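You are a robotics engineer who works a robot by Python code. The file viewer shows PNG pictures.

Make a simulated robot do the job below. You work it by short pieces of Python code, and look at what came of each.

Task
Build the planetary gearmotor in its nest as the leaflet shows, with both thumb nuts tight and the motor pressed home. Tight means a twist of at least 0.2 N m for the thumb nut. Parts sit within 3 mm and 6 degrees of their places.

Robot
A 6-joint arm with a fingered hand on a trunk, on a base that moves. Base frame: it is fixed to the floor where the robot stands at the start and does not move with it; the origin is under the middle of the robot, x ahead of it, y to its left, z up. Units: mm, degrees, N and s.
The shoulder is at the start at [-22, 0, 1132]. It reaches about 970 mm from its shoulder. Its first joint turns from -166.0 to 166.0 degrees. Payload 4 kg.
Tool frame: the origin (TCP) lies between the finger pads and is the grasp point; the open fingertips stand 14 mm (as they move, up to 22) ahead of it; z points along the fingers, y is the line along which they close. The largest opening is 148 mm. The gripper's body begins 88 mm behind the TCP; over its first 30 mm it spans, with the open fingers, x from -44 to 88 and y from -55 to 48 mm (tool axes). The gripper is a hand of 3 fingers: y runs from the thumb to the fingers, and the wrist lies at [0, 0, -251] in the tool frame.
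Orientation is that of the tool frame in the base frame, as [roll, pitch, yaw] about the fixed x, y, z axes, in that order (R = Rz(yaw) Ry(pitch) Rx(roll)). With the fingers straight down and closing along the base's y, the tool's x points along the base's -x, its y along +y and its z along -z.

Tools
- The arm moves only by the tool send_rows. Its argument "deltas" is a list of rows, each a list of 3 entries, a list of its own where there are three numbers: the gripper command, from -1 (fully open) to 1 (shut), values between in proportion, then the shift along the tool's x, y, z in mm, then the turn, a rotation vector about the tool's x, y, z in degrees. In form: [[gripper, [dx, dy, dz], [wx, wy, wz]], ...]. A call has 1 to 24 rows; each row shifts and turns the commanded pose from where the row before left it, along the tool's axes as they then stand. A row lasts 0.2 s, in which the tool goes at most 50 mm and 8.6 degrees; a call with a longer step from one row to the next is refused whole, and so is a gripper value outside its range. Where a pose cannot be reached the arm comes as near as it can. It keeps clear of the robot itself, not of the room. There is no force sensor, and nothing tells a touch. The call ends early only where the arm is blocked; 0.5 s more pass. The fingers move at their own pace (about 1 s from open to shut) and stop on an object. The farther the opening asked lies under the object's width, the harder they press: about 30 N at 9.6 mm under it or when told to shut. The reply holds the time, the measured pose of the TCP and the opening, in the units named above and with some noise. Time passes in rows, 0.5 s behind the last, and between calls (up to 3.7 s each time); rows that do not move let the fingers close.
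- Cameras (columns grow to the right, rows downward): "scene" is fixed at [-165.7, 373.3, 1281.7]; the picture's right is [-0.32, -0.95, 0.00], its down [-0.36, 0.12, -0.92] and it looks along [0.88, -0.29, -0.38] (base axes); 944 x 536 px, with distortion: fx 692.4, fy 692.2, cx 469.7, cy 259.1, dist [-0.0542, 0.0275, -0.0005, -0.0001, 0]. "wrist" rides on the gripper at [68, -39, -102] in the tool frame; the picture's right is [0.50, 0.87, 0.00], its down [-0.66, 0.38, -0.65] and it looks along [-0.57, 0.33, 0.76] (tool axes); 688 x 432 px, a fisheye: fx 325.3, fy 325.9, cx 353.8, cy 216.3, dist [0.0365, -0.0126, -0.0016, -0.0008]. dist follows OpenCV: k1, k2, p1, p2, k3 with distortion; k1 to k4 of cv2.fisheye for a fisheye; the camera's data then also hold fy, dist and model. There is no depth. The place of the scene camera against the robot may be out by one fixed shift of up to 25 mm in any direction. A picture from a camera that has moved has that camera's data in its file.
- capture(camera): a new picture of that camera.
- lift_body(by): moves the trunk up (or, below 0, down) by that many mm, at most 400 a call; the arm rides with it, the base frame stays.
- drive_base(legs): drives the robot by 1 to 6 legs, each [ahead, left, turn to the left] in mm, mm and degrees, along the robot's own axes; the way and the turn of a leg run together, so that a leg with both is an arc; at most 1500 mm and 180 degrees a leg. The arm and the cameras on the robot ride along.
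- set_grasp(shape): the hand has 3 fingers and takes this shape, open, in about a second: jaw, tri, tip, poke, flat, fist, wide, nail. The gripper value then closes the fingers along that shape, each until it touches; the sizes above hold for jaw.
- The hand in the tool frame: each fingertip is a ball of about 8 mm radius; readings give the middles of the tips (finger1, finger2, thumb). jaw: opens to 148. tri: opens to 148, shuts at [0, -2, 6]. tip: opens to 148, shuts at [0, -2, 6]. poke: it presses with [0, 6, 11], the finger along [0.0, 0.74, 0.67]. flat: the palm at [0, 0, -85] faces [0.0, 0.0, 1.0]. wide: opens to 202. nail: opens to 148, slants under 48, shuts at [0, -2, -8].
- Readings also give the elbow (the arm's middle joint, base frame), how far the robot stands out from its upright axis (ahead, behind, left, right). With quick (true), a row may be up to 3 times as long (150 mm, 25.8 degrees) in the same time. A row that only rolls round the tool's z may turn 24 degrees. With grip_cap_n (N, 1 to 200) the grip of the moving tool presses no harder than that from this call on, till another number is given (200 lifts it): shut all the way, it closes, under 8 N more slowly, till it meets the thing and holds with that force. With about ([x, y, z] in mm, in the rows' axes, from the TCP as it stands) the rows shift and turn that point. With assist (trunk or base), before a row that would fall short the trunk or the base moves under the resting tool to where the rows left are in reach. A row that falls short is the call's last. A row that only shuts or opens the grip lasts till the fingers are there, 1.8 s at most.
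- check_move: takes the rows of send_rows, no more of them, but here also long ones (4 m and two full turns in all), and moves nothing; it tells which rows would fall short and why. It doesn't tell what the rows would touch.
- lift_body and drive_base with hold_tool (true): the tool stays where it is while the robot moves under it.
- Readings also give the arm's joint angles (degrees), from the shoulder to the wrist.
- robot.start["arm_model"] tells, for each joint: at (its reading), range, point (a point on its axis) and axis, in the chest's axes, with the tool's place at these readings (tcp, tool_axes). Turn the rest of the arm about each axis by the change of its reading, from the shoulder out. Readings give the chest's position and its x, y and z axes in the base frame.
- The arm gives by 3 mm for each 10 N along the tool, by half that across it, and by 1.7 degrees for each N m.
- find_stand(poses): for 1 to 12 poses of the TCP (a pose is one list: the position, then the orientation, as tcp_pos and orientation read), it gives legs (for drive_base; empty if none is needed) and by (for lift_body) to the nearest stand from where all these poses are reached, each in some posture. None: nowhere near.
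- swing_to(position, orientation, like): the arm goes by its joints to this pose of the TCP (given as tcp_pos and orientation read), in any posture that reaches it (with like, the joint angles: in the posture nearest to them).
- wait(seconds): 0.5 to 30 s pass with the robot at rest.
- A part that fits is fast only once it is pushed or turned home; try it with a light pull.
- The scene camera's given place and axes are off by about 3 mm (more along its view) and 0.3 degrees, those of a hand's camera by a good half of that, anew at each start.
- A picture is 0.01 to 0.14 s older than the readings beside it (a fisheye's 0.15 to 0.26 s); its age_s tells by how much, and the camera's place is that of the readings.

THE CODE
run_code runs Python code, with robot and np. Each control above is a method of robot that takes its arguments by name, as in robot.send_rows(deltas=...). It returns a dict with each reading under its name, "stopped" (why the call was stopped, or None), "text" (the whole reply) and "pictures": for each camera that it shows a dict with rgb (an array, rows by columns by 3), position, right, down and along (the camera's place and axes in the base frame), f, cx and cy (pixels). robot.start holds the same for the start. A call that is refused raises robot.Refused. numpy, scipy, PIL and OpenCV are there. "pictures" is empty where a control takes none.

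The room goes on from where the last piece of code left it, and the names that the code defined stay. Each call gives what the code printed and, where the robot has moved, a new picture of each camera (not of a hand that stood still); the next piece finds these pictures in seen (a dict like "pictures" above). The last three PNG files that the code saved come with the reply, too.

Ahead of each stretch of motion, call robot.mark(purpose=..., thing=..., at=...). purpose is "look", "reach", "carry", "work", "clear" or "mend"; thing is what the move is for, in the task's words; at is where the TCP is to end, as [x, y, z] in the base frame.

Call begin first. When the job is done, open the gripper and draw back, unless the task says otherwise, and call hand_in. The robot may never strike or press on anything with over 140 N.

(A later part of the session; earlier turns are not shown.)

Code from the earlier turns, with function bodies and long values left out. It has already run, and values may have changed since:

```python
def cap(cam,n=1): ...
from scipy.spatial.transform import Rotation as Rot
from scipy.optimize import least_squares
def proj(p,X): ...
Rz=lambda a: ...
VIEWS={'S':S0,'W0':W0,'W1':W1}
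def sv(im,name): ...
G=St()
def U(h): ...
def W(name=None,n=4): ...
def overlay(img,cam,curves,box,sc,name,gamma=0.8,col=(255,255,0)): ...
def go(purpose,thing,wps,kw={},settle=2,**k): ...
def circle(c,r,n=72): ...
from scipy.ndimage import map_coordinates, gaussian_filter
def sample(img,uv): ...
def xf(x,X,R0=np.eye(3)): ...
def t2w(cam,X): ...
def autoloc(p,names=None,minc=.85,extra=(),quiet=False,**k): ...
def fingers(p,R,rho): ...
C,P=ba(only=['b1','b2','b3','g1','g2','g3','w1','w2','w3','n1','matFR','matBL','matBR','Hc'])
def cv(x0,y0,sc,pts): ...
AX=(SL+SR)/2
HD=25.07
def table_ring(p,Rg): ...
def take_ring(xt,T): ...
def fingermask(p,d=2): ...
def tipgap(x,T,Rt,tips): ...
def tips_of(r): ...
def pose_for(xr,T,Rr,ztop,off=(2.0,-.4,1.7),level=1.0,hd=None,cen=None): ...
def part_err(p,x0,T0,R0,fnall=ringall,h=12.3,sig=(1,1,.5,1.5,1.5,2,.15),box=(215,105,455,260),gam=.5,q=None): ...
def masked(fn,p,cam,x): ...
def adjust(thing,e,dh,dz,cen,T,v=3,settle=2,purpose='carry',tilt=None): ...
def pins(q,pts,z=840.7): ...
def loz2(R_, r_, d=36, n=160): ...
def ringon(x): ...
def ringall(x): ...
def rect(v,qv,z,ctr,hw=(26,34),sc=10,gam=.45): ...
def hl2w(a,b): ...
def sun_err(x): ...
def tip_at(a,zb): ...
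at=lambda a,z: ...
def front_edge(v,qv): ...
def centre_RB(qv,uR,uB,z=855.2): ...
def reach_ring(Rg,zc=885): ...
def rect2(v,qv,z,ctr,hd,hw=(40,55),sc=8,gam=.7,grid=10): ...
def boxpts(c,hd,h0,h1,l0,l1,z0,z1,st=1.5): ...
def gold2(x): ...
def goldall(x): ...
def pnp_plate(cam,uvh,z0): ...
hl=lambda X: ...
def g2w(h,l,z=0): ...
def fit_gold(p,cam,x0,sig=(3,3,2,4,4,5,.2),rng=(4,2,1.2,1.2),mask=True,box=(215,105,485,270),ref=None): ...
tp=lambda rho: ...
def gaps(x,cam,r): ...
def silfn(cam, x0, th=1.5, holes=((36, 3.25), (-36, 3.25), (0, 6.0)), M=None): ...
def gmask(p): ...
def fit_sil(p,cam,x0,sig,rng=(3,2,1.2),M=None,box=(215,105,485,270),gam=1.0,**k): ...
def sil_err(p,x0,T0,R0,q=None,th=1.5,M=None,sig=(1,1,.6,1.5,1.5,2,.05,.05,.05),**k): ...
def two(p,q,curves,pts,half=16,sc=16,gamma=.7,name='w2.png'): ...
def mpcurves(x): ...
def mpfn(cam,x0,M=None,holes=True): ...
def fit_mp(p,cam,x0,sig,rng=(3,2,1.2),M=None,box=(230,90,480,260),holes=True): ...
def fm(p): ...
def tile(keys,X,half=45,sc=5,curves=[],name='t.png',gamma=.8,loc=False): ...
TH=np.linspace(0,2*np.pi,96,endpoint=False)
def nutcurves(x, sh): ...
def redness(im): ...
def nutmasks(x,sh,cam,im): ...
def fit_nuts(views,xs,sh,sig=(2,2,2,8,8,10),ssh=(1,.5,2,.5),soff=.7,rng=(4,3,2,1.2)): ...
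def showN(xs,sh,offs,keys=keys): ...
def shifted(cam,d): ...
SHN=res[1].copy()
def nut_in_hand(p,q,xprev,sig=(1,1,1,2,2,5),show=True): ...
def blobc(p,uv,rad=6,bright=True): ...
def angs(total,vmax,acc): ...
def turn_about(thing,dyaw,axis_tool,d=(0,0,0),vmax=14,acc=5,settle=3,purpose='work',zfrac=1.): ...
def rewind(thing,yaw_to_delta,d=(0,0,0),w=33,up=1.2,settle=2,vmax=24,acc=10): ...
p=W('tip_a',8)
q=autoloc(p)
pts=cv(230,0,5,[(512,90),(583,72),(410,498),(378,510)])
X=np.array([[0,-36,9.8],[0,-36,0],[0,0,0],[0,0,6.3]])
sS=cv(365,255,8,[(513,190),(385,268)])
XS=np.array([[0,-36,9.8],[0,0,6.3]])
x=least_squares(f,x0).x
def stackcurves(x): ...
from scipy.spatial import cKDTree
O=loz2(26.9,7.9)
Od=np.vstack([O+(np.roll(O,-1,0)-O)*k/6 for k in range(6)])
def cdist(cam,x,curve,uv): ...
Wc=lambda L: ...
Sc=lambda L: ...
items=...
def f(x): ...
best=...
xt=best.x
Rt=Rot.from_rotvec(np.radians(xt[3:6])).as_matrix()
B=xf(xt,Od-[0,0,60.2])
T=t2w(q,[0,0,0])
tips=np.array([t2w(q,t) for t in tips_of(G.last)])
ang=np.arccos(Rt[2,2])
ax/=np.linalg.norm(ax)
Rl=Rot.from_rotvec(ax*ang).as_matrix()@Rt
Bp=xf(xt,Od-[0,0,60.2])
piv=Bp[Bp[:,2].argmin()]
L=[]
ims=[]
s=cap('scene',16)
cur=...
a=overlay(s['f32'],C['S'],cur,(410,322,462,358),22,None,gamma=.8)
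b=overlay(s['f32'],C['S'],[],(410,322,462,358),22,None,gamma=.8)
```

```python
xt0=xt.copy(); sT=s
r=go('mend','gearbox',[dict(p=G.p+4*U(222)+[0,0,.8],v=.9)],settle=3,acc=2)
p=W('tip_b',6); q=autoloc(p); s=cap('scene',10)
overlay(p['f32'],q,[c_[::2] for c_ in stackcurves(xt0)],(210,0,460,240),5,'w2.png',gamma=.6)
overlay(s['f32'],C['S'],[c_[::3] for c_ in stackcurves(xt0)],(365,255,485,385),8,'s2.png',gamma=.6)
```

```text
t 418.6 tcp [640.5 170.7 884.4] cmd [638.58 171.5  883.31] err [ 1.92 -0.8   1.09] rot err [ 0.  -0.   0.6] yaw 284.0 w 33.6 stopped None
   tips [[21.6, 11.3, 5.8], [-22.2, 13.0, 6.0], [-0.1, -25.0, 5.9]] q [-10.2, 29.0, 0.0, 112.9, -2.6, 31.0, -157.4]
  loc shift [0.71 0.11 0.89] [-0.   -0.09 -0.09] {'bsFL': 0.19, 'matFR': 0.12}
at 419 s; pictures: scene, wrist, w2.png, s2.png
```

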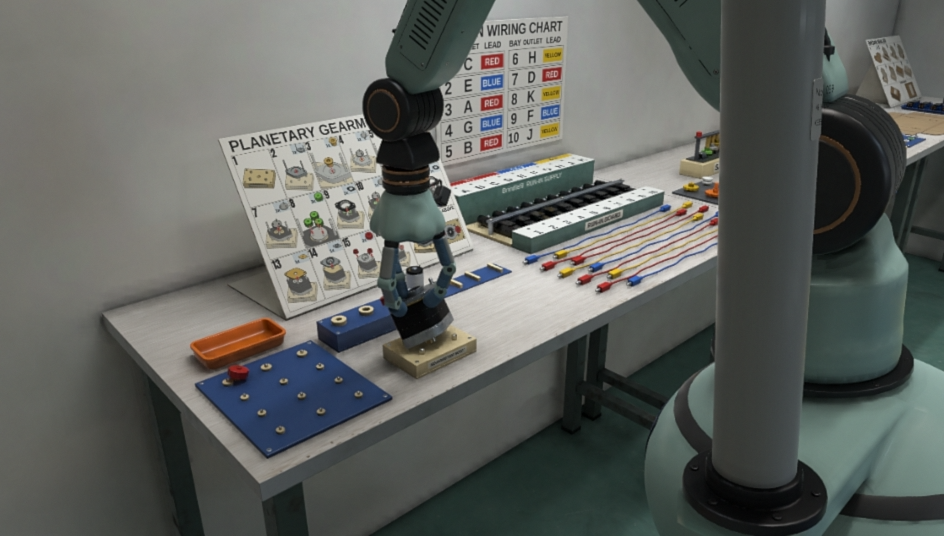

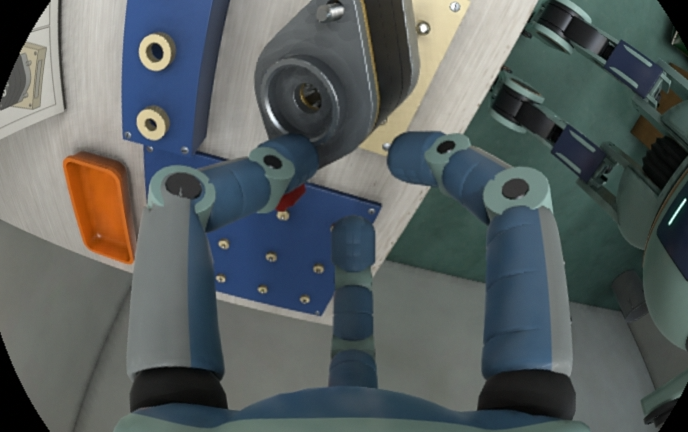

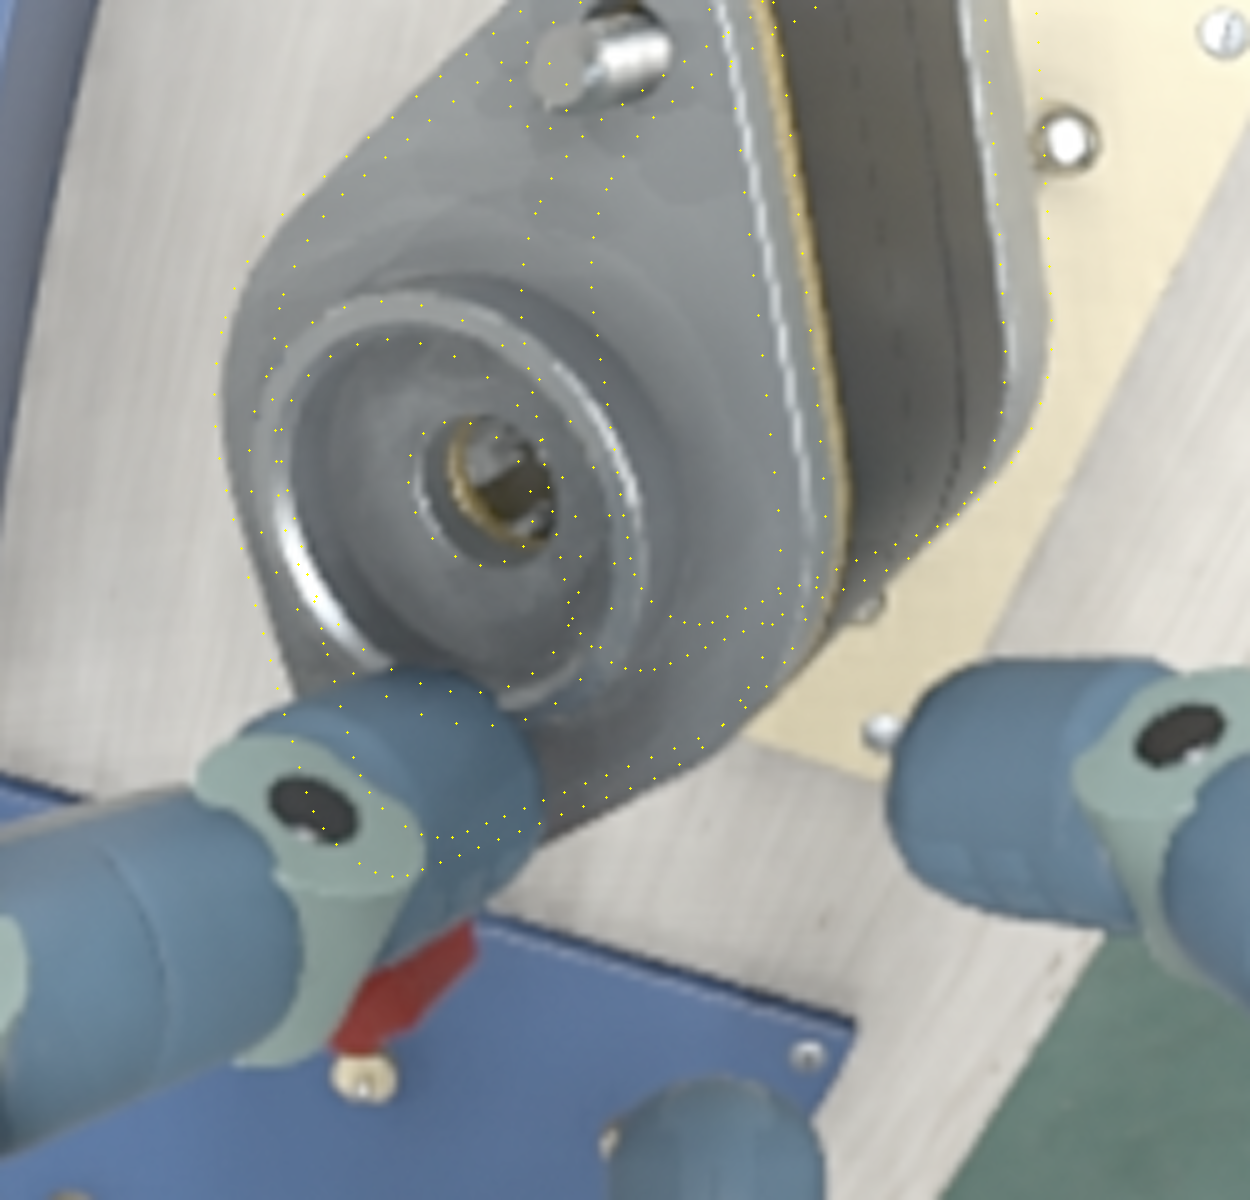

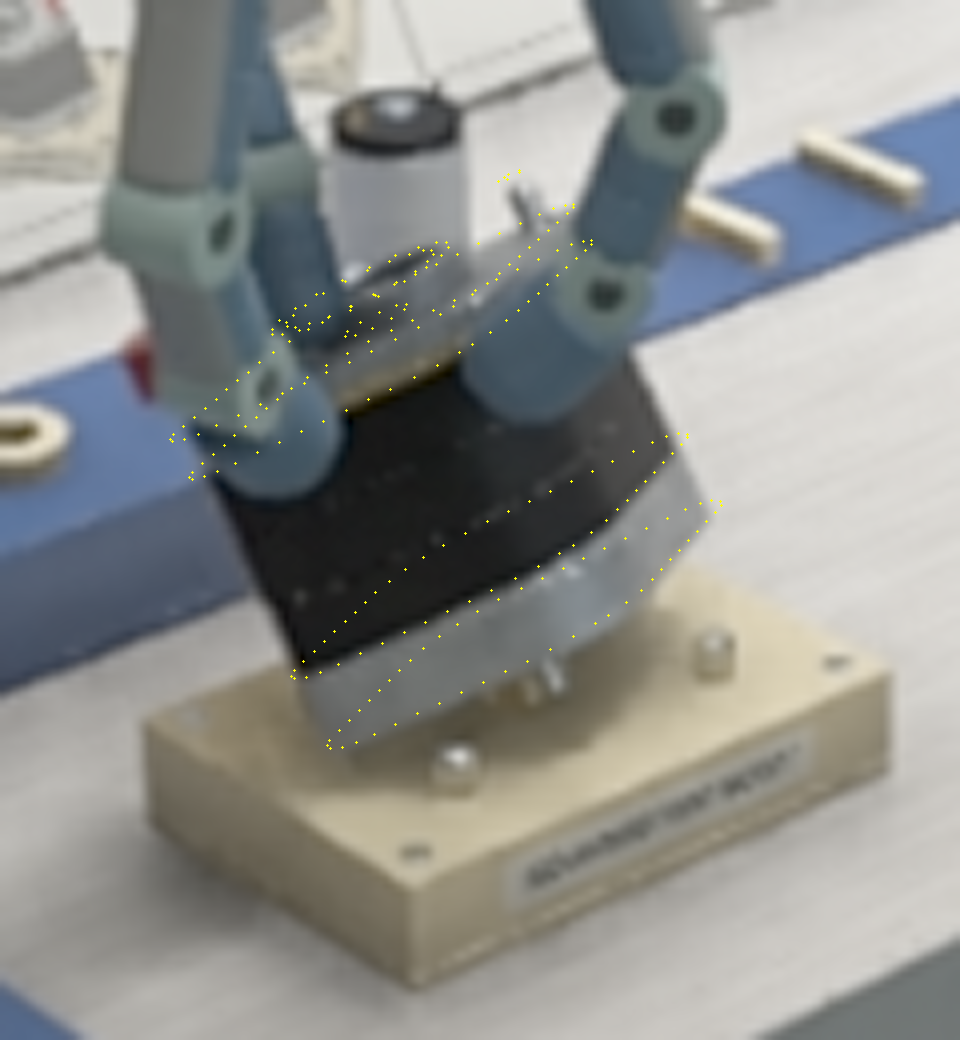

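```python
OL=loz2(26.9,7.9); tt=np.roll(OL,-1,0)-np.roll(OL,1,0); NL=np.c_[tt[:,1],-tt[:,0],0*tt[:,0]]; NL*=np.sign((NL*OL).sum(1))[:,None]; NL/=np.linalg.norm(NL,axis=1)[:,None]
HC=circle((0,0,0),1,48)
ZS=dict(gold=-7.0,htop=-46.6,bot=-60.2)
def hand_mask(cam,shape,hcam,rho,extra=2.):
    T=t2w(hcam,[0,0,0]); Rh=np.stack([t2w(hcam,e)-T for e in np.eye(3)],1); M=np.zeros(shape[:2],np.uint8); out=[]
    for a,b,r_ in fingers(T,Rh,rho):
        for t in np.linspace(0,1,8): out.append((a+(b-a)*t,r_+extra))
    return out
def occluded(cam,Xs,balls):
    c0=cam['position']; D=Xs-c0; L=np.linalg.norm(D,axis=1); D=D/L[:,None]; m=np.zeros(len(Xs),bool)
    for b,r_ in balls:
        t=D@(b-c0); d2=((b-c0)**2).sum()-t**2; m|=(d2<r_**2)&(t<L+r_)
    return m
def stack_items(x,cam,balls):
    Rm=Rot.from_rotvec(np.radians(x[3:6])).as_matrix(); cl=Rm.T@(cam['position']-x[:3])
    def fac(Pn,n): v=cl-Pn; return (v*n).sum(1)/np.linalg.norm(v,axis=1)
    L=[]
    f0=fac(OL,NL); L.append((OL,(f0<-.05)*1.))
    for k,w_ in (('gold',1),('htop',1),('bot',1)):
        Z=OL+[0,0,ZS[k]]; L.append((Z,(fac(Z,NL)>.12)*w_*1.))
    if cl[2]/np.linalg.norm(cl)>.4:
        Z=HC*14.25+[0,0,6.3]; L.append((Z,(fac(Z,-HC)>.15)*.7))
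        Z=HC*17.1+[0,0,6.3]; L.append((Z,(fac(Z,HC)>.15)*.5))
    else: L[0]=(OL,L[0][1]*0)
    out=[]
    for c_,m in L:
        Xs=xf(x,c_); uv=proj(cam,Xs); m=m*~occluded(cam,Xs,balls)*(uv[:,1]>4)*(uv[:,0]>4)
        out.append((c_,m))
    return out
def fit_stack(views,x0,balls,sig=(4,4,3,6,6,6),rng=(5,3,2,1.2)):
    x=np.array(x0,float)
    for R_ in rng:
        items=[]
        for im,cam,wv in views:
            g2=(255*(im/255)**.6).astype(np.float32); bl=balls+[(xf(x,[[0,36,16]])[0],16)]
            for c_,m in stack_items(x,cam,bl):
                if m.sum()<1: continue
                uv=proj(cam,xf(x,c_)); t=np.roll(uv,-1,0)-np.roll(uv,1,0); t/=np.linalg.norm(t,axis=1)[:,None]+1e-9; nn=np.stack([t[:,1],-t[:,0]],1)
                k=m>0; uv,nn,c_,m=uv[k],nn[k],c_[k],m[k]
                Rr_=R_ if im.shape[1]==688 else min(R_,2.5); s_=np.arange(-Rr_,Rr_+.01,.1); pts=uv[:,None]+nn[:,None]*s_[None,:,None]
                g=np.linalg.norm(sample(g2,pts+nn[:,None]*.7)-sample(g2,pts-nn[:,None]*.7),axis=-1); g=gaussian_filter(g,(0,3)); j=g.argmax(1); mag=g.max(1)
                items.append((cam,c_,uv+nn*s_[j][:,None],nn,wv*m*(mag>4)*(j>0)*(j<len(s_)-1)*np.minimum(1,mag/15)))
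        f=lambda y:np.r_[np.concatenate([((proj(cam,xf(y,c_))-tg)*nn).sum(1)*wt/.5 for cam,c_,tg,nn,wt in items]),(y-x0)/np.array(sig)]
        r_=least_squares(f,x,loss='soft_l1'); x=r_.x
    wt=np.concatenate([it[4] for it in items]); return x,float(np.sqrt(np.mean((r_.fun[:len(wt)][wt>0]*.5)**2)))
def report(x,q=None):
    Rt=Rot.from_rotvec(np.radians(x[3:6])).as_matrix(); ax=np.cross(Rt[:,2],[0,0,1.]); ang=np.arccos(Rt[2,2]); ax/=np.linalg.norm(ax)+1e-12; Rl=Rot.from_rotvec(ax*ang).as_matrix()@Rt
    Bp=xf(x,Od-[0,0,60.2]); piv=Bp[Bp[:,2].argmin()]
    print('tilt %.1f dir %.1f heading %.1f'%(np.degrees(ang),np.degrees(np.arctan2(Rt[1,2],Rt[0,2])),np.degrees(np.arctan2(Rl[1,0],Rl[0,0]))),'lowest',piv.round(1),'bottom c',xf(x,[[0,0,-60.2]])[0].round(1),'shaft end - hole',(xf(x,[[0,0,-73.7]])[0]-[*P['nh'][:2],801.8]).round(1))
    for k in ('pFL','pFR','pBL','pBR'):
        l=(P[k]-x[:3])@Rt+[0,0,60.2]; j=np.linalg.norm(Od[:,:2]-l[:2],axis=1); sg=1 if np.linalg.norm(l[:2])>np.linalg.norm(Od[j.argmin(),:2]) else -1; print('  ',k,l.round(1),round(sg*j.min(),1),end='')
    print()
    if q is not None:
        tips=np.array([t2w(q,t) for t in tips_of(G.last)]); print('tips in stack frame',((tips-x[:3])@Rt).round(1).tolist())
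def track_stack(p,s,x0,q=None,rho=24.5,box=None,**k):
    q=autoloc(p) if q is None else q; balls=hand_mask(None,(1,1),q,rho)
    x,e=fit_stack([(p['f32'],q,1.),(s['f32'],C['S'],1.5)],x0,balls,**k); print('e',round(e,2),x.round(2)); report(x,q)
    u=proj(q,xf(x,[[0,0,-15]]))[0].astype(int); box=box or (max(0,u[0]-125),max(0,u[1]-110),max(0,u[0]-125)+250,max(0,u[1]-110)+220)
    overlay(p['f32'],q,[xf(x,c_[m>0]) for c_,m in stack_items(x,q,balls) if m.sum()],box,5,'w2.png',gamma=.6)
    overlay(s['f32'],C['S'],[xf(x,c_[m>0][::2]) for c_,m in stack_items(x,C['S'],balls) if m.sum()]+[circle(P['nh'],6,24),xf(x,circle((0,0,-73.7),4,16))],(375,265,480,375),10,'s2.png',gamma=.6)
    return x
pa=VIEWS['tip_a']; xa=track_stack(pa,sT,xt0)
xb0=xa.copy(); xb0[3:6]=np.degrees(Rot.from_matrix(Rot.from_rotvec(np.radians(xa[3:6])).as_matrix()@Rz(4.5)).as_rotvec()); xb0[:3]+=[-1,-1.2,0]
xb=track_stack(p,s,xb0,q=q); xb=track_stack(p,s,xb,q=q)
```

```text
loc shift [0.36 0.1  0.55] [-0.04 -0.06  0.  ] {'bsFL': 0.1, 'matFR': 0.08}
e 0.51 [678.81 160.15 868.03 -16.65  23.06  19.67]
tilt 28.3 dir 45.9 heading 20.1 lowest [675.5 156.6 802.3] bottom c [658.9 139.7 815. ] shaft end - hole [-3.8 -6.3  1.3]
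   pFL [-17.2  31.4  -9.3] 4.3   pFR [-10.5 -26.2 -19.6] -4.1   pBL [16.2 32.4  7. ] 4.0   pBR [ 22.6 -25.5  -3.2] 5.7
tips in stack frame [[-42.9, 4.0, -7.3], [-42.6, 46.7, 2.7], [-9.2, 19.9, 12.7]]
e 0.52 [677.9  158.65 868.26 -14.19  21.93  23.75]
tilt 25.9 dir 45.0 heading 24.2 lowest [675.9 157.6 802.4] bottom c [659.3 140.  814.1] shaft end - hole [-3.1 -5.5  0.2]
   pFL [-16.   32.   -8.8] 3.6   pFR [-13.9 -26.2 -18. ] -1.3   pBL [18.  30.9  6.2] 4.7   pBR [ 19.8 -27.4  -2.8] 4.4
tips in stack frame [[-45.0, 6.6, -5.9], [-41.3, 49.4, 3.0], [-9.6, 20.5, 12.5]]
e 0.53 [677.9  158.66 868.26 -14.18  21.93  23.75]
tilt 25.9 dir 45.0 heading 24.2 lowest [675.9 157.6 802.4] bottom c [659.3 140.1 814.1] shaft end - hole [-3.2 -5.4  0.2]
   pFL [-16.   32.   -8.8] 3.6   pFR [-13.9 -26.2 -18. ] -1.3   pBL [18.  30.9  6.2] 4.7   pBR [ 19.8 -27.4  -2.8] 4.4
tips in stack frame [[-45.0, 6.6, -5.9], [-41.3, 49.4, 3.0], [-9.6, 20.5, 12.5]]
at 419 s; pictures: w2.png, s2.png
```

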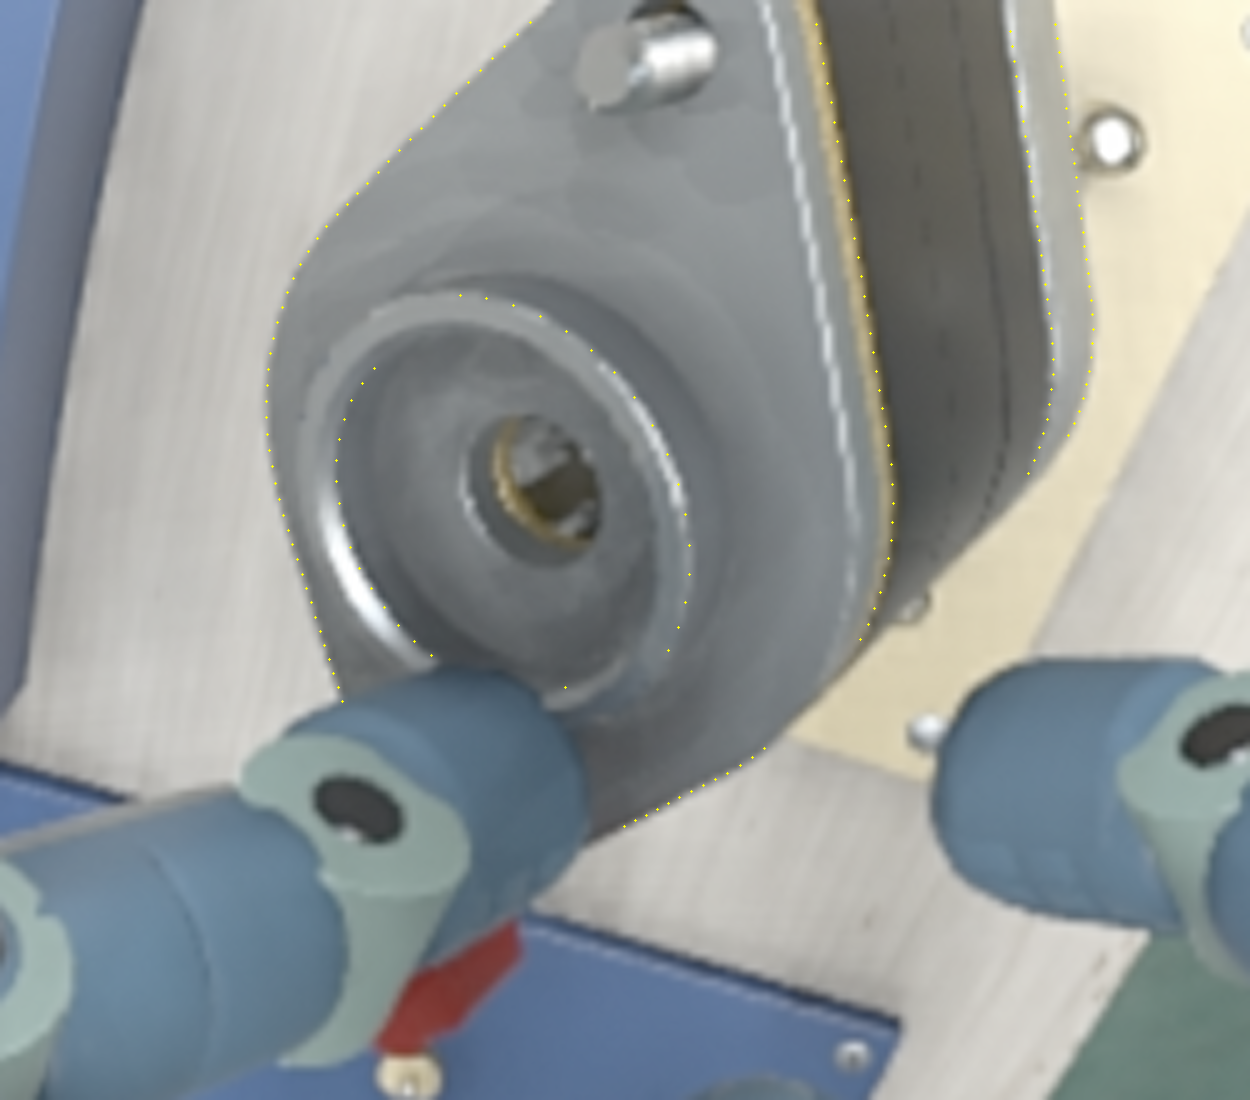

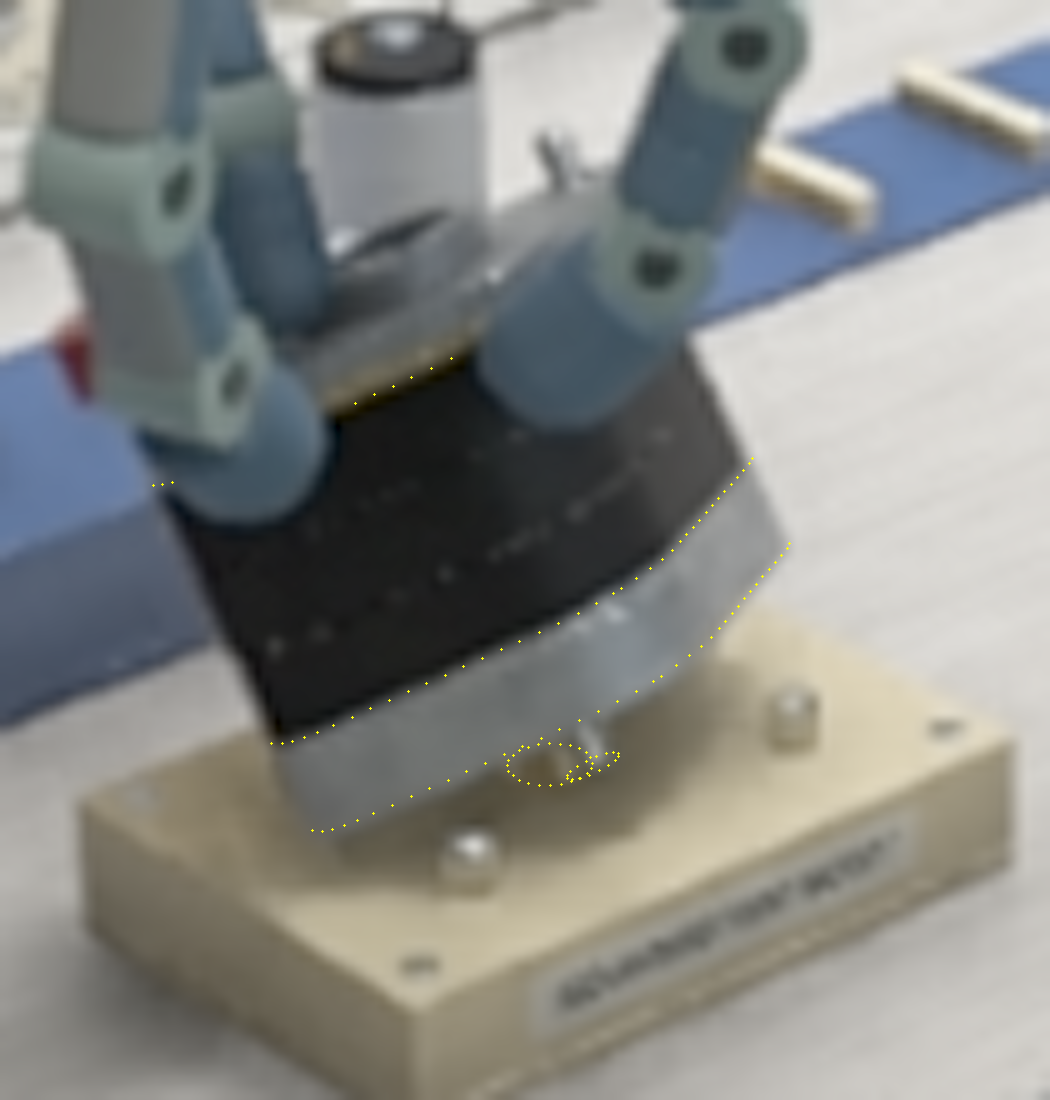

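```python
def nut_on(x,h=21,ph=0):
    r_=SHN[0]+SHN[1]*np.cos(8*(TH-np.radians(ph))); O_=np.c_[r_*np.cos(TH),36+r_*np.sin(TH),0*TH+h]
    return [xf(x,O_),xf(x,O_-[0,0,9])]
ims=[]
for pp,xx_ in ((pa,xa),(p,xb)):
    qq=autoloc(pp,quiet=True); ims.append(overlay(pp['f32'],qq,nut_on(xx_)+[t2w(qq,t)[None] for t in tips_of(G.last)],(255,125,335,225),9,None,gamma=.55))
sv(np.hstack(ims),'w2.png')
ims=[overlay(ss['f32'],C['S'],[c_[::2] for c_ in nut_on(xx_)],(370,280,420,325),14,None,gamma=.55) for ss,xx_ in ((sT,xa),(s,xb))]
sv(np.hstack(ims),'s2.png')
a=overlay(sT['f32'],C['S'],[],(415,328,450,352),22,None,gamma=.7); b=overlay(s['f32'],C['S'],[],(415,328,450,352),22,None,gamma=.7); sv(np.hstack([a,b]),'s3.png')
```

```text
at 419 s; pictures: w2.png, s2.png, s3.png
```

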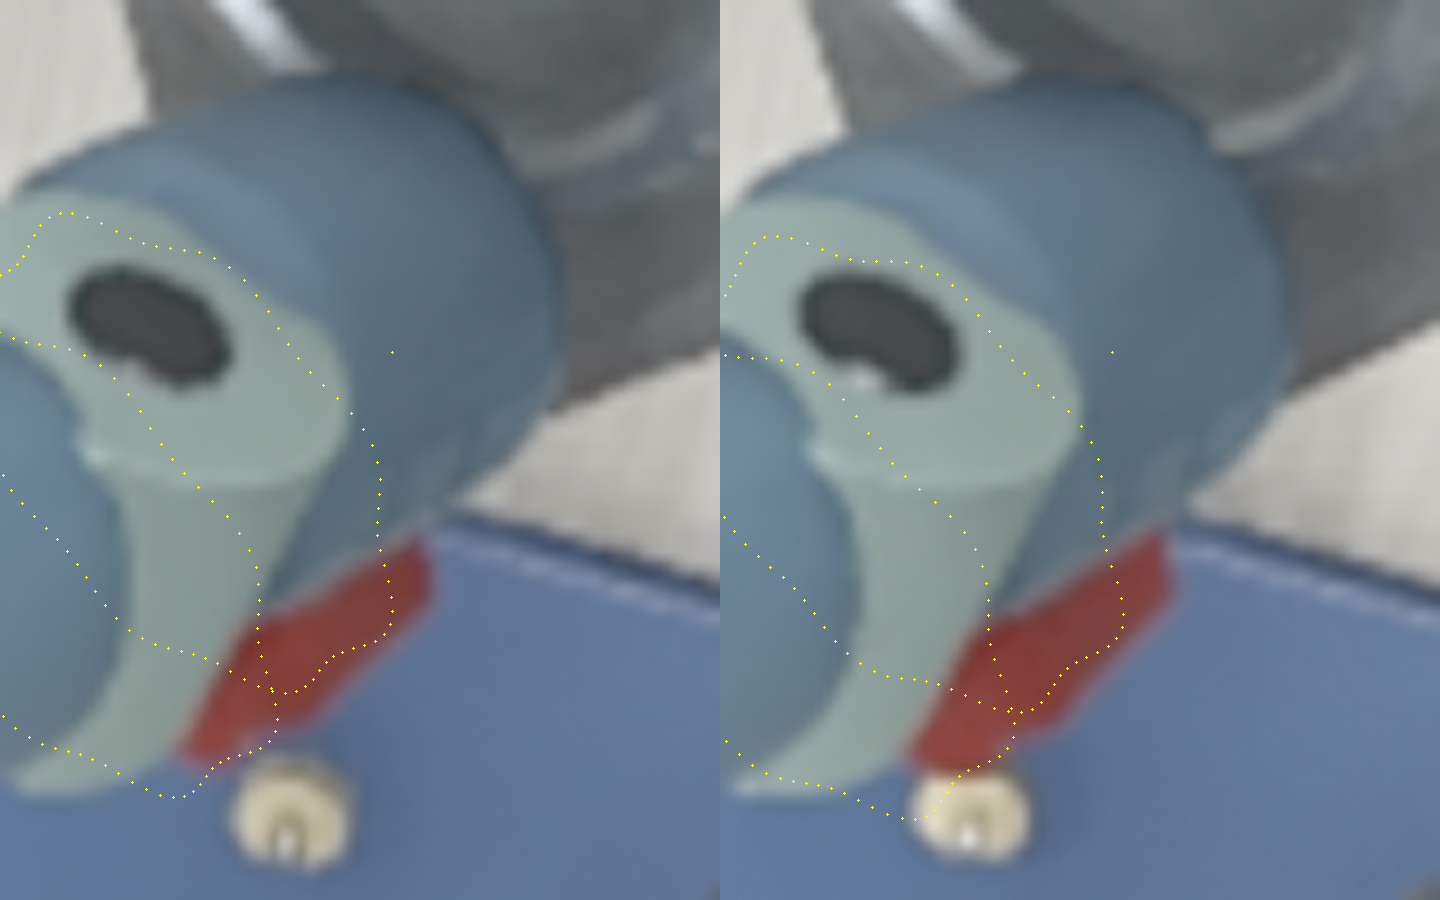

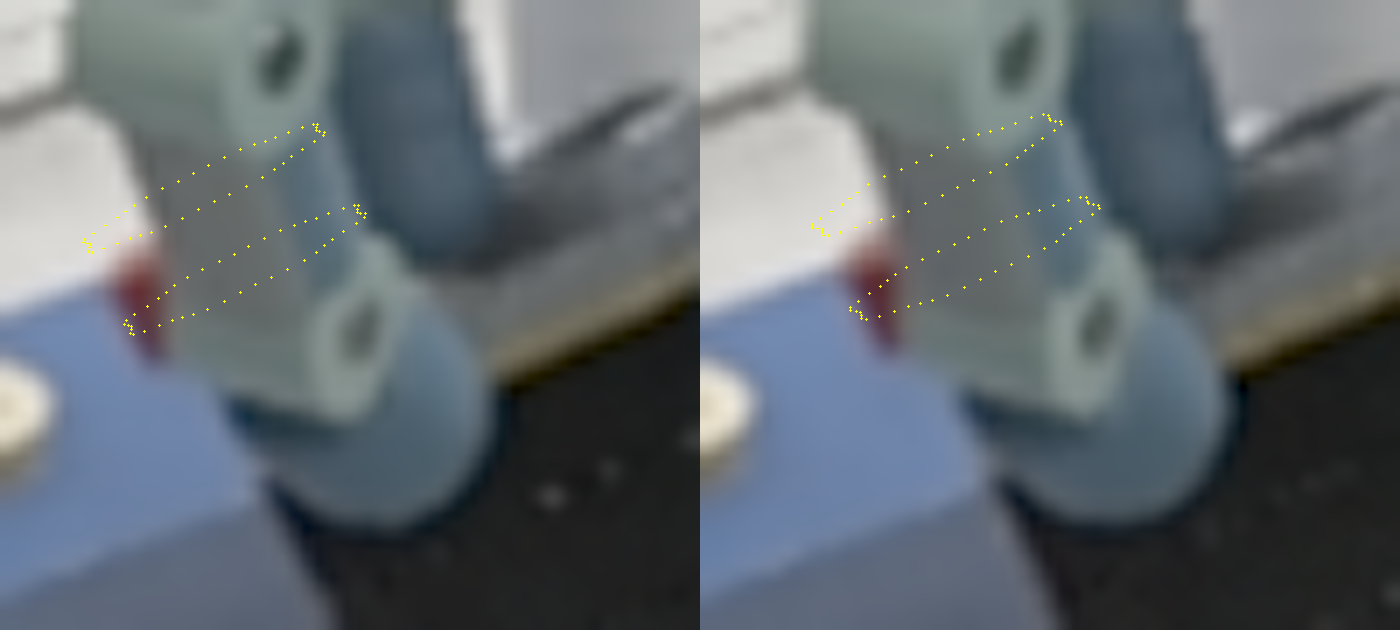

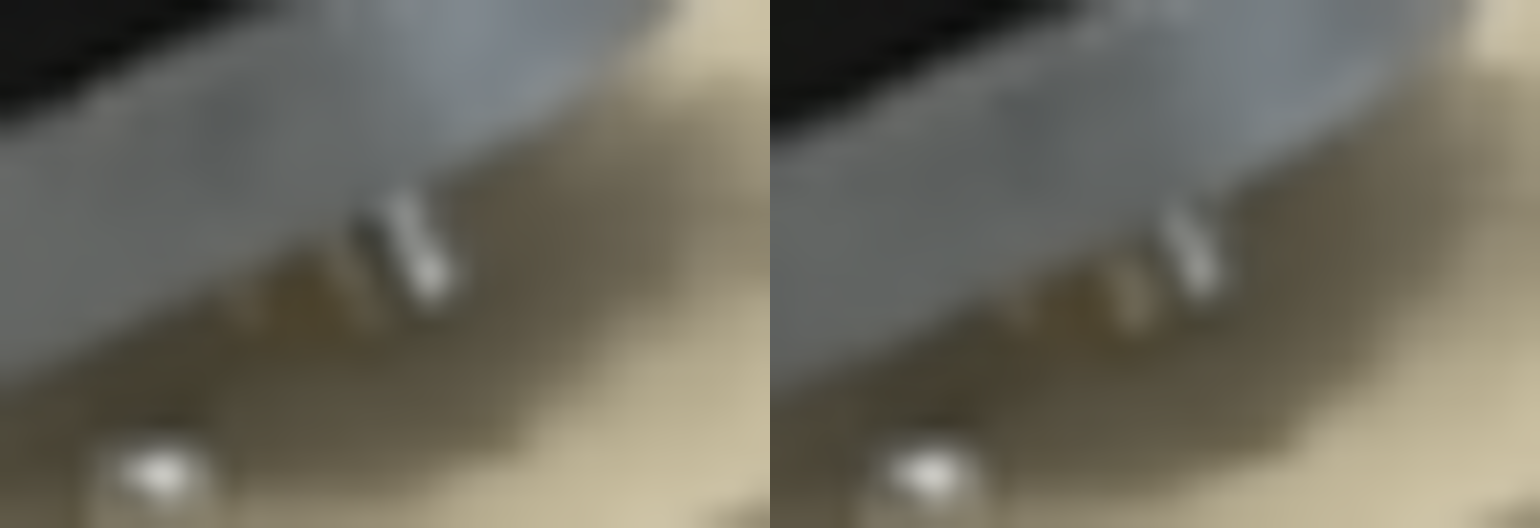

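```python
sB=s
r=go('mend','gearbox',[dict(p=G.p+1.0*U(235)+[0,0,3],v=.8)],settle=3,acc=2)
p=W('tip_c',6); q=autoloc(p); s=cap('scene',10)
xc=track_stack(p,s,xb,q=q)
```

```text
t 420.9 tcp [639.7 169.5 887.5] cmd [638.01 170.68 886.31] err [ 1.69 -1.18  1.19] rot err [-0.1  -0.02  0.5 ] yaw 284.0 w 32.8 stopped None
   tips [[21.6, 11.3, 5.8], [-22.2, 13.0, 6.0], [-0.3, -24.0, 6.4]] q [-10.2, 28.6, 0.0, 113.1, -2.5, 31.3, -157.4]
  loc shift [0.39 0.37 0.3 ] [-0.02 -0.09 -0.03] {'bsFL': 0.06}
e 0.51 [679.75 159.66 867.91 -13.36  23.66  27.23]
tilt 26.9 dir 43.3 heading 27.7 lowest [677.3 157.5 802.1] bottom c [659.9 141.  814.2] shaft end - hole [-2.8 -4.6  0.4]
   pFL [-14.6  32.5 -10. ] 2.6   pFR [-16.  -25.8 -18.7] 0.3   pBL [19.  29.3  5.8] 4.7   pBR [ 17.2 -29.2  -2.8] 3.1
tips in stack frame [[-48.4, 9.2, -5.8], [-42.1, 51.7, 3.0], [-13.1, 21.3, 12.4]]
at 421 s; pictures: scene, wrist, w2.png, s2.png
```

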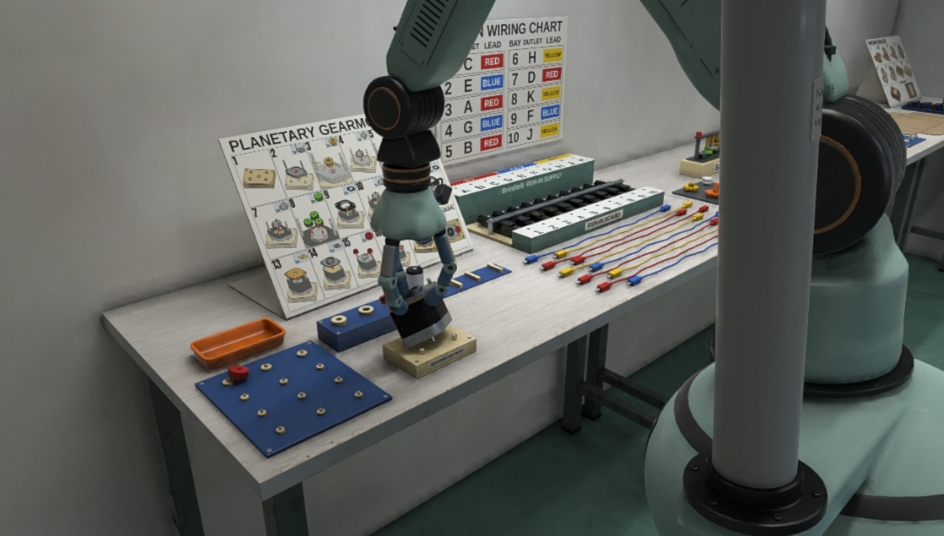

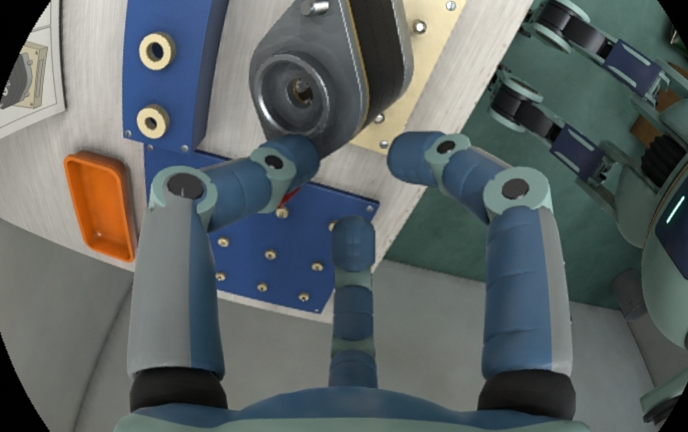

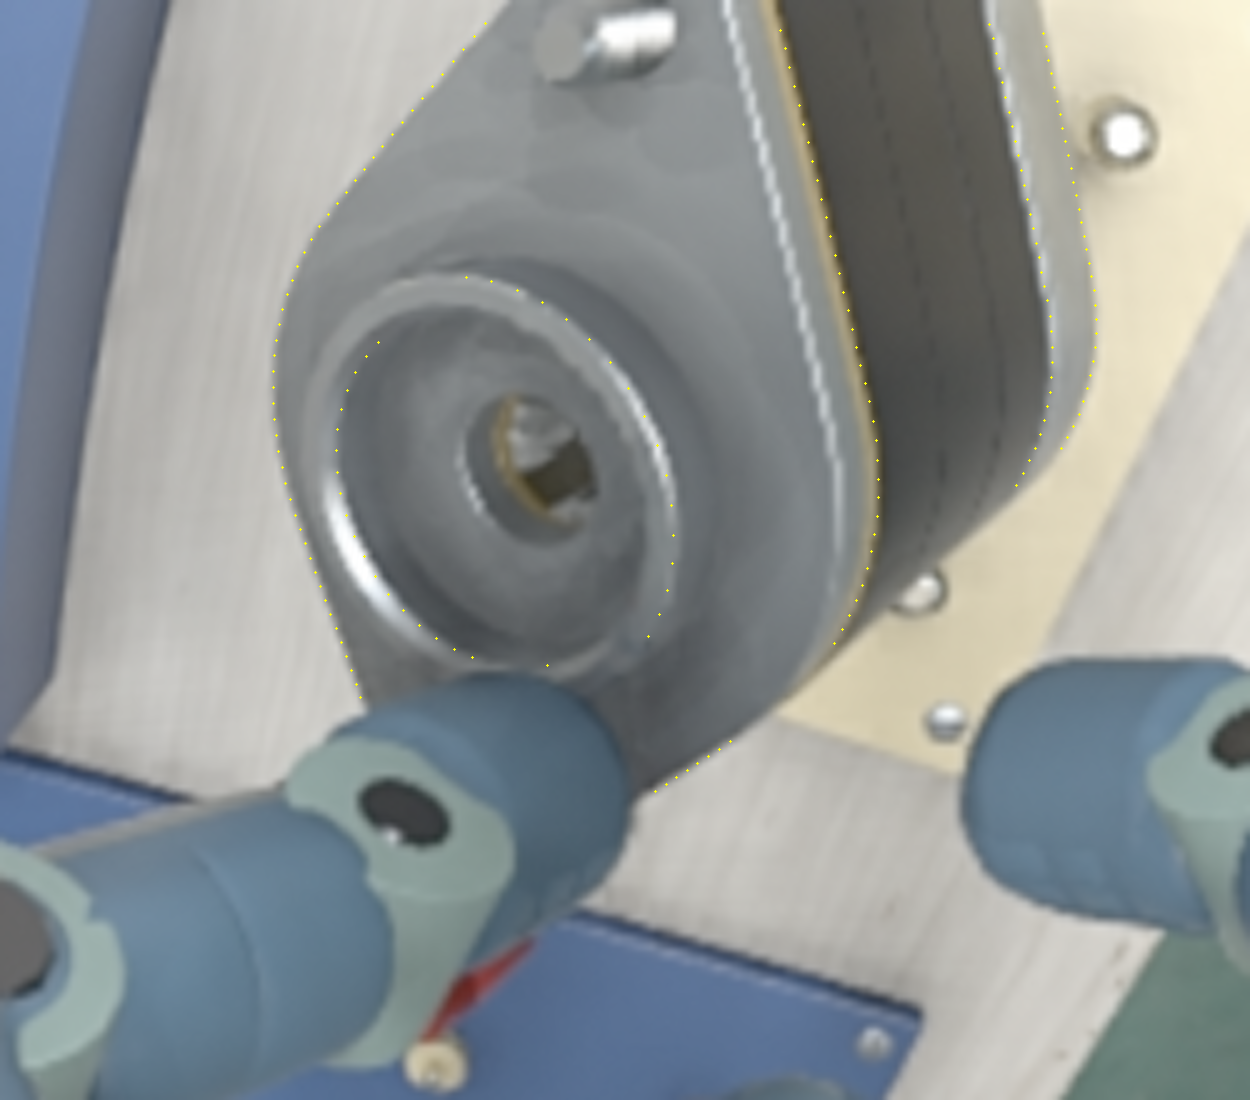

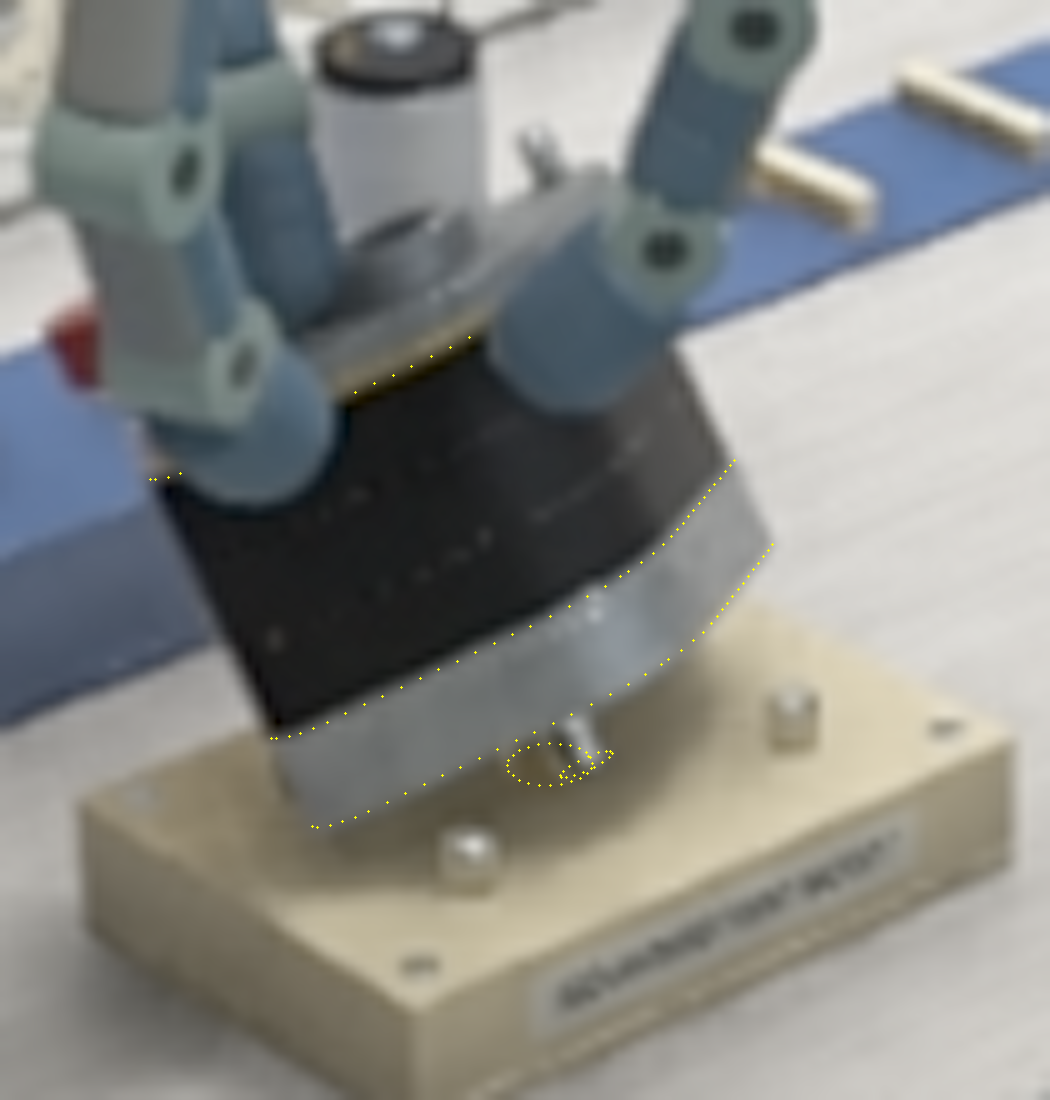

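```python
r=go('mend','gearbox',[dict(p=G.p+2.5*U(232)+[0,0,2.5],v=1.2,b=1),dict(p=G.p+8*U(225)+[0,0,12],v=3)],settle=3,acc=2)
p=W('tip_d',6); q=autoloc(p); s=cap('scene',10)
xd=track_stack(p,s,xc,q=q)
```

```text
t 423.6 tcp [632.7 164.4 898.8] cmd [632.35 165.02 898.31] err [ 0.35 -0.62  0.49] rot err [-0.1  -0.02  0.5 ] yaw 284.0 w 32.8 stopped None
   tips [[21.6, 11.3, 5.8], [-22.2, 13.0, 6.0], [0.2, -24.5, 6.1]] q [-10.1, 26.3, 0.0, 114.8, -2.4, 31.9, -157.6]
  loc shift [ 0.4  -0.15  0.31] [-0.01  0.03 -0.16] {'nsFL': 0.31, 'bsFL': 0.1, 'matFR': 0.27}
e 0.45 [679.46 160.85 867.46 -13.84  22.87  27.25]
tilt 26.5 dir 45.1 heading 27.8 lowest [678.  158.4 801.6] bottom c [660.5 141.9 813.6] shaft end - hole [-2.  -3.7 -0.3]
   pFL [-15.9  31.9  -9.3] 3.4   pFR [-17.3 -26.2 -18.7] 1.6   pBL [17.9 28.7  6.1] 3.4   pBR [ 16.1 -29.7  -3.2] 2.4
tips in stack frame [[-61.3, 3.6, 1.9], [-55.1, 46.1, 11.1], [-25.7, 15.1, 20.3]]
at 424 s; pictures: scene, wrist, w2.png, s2.png
```

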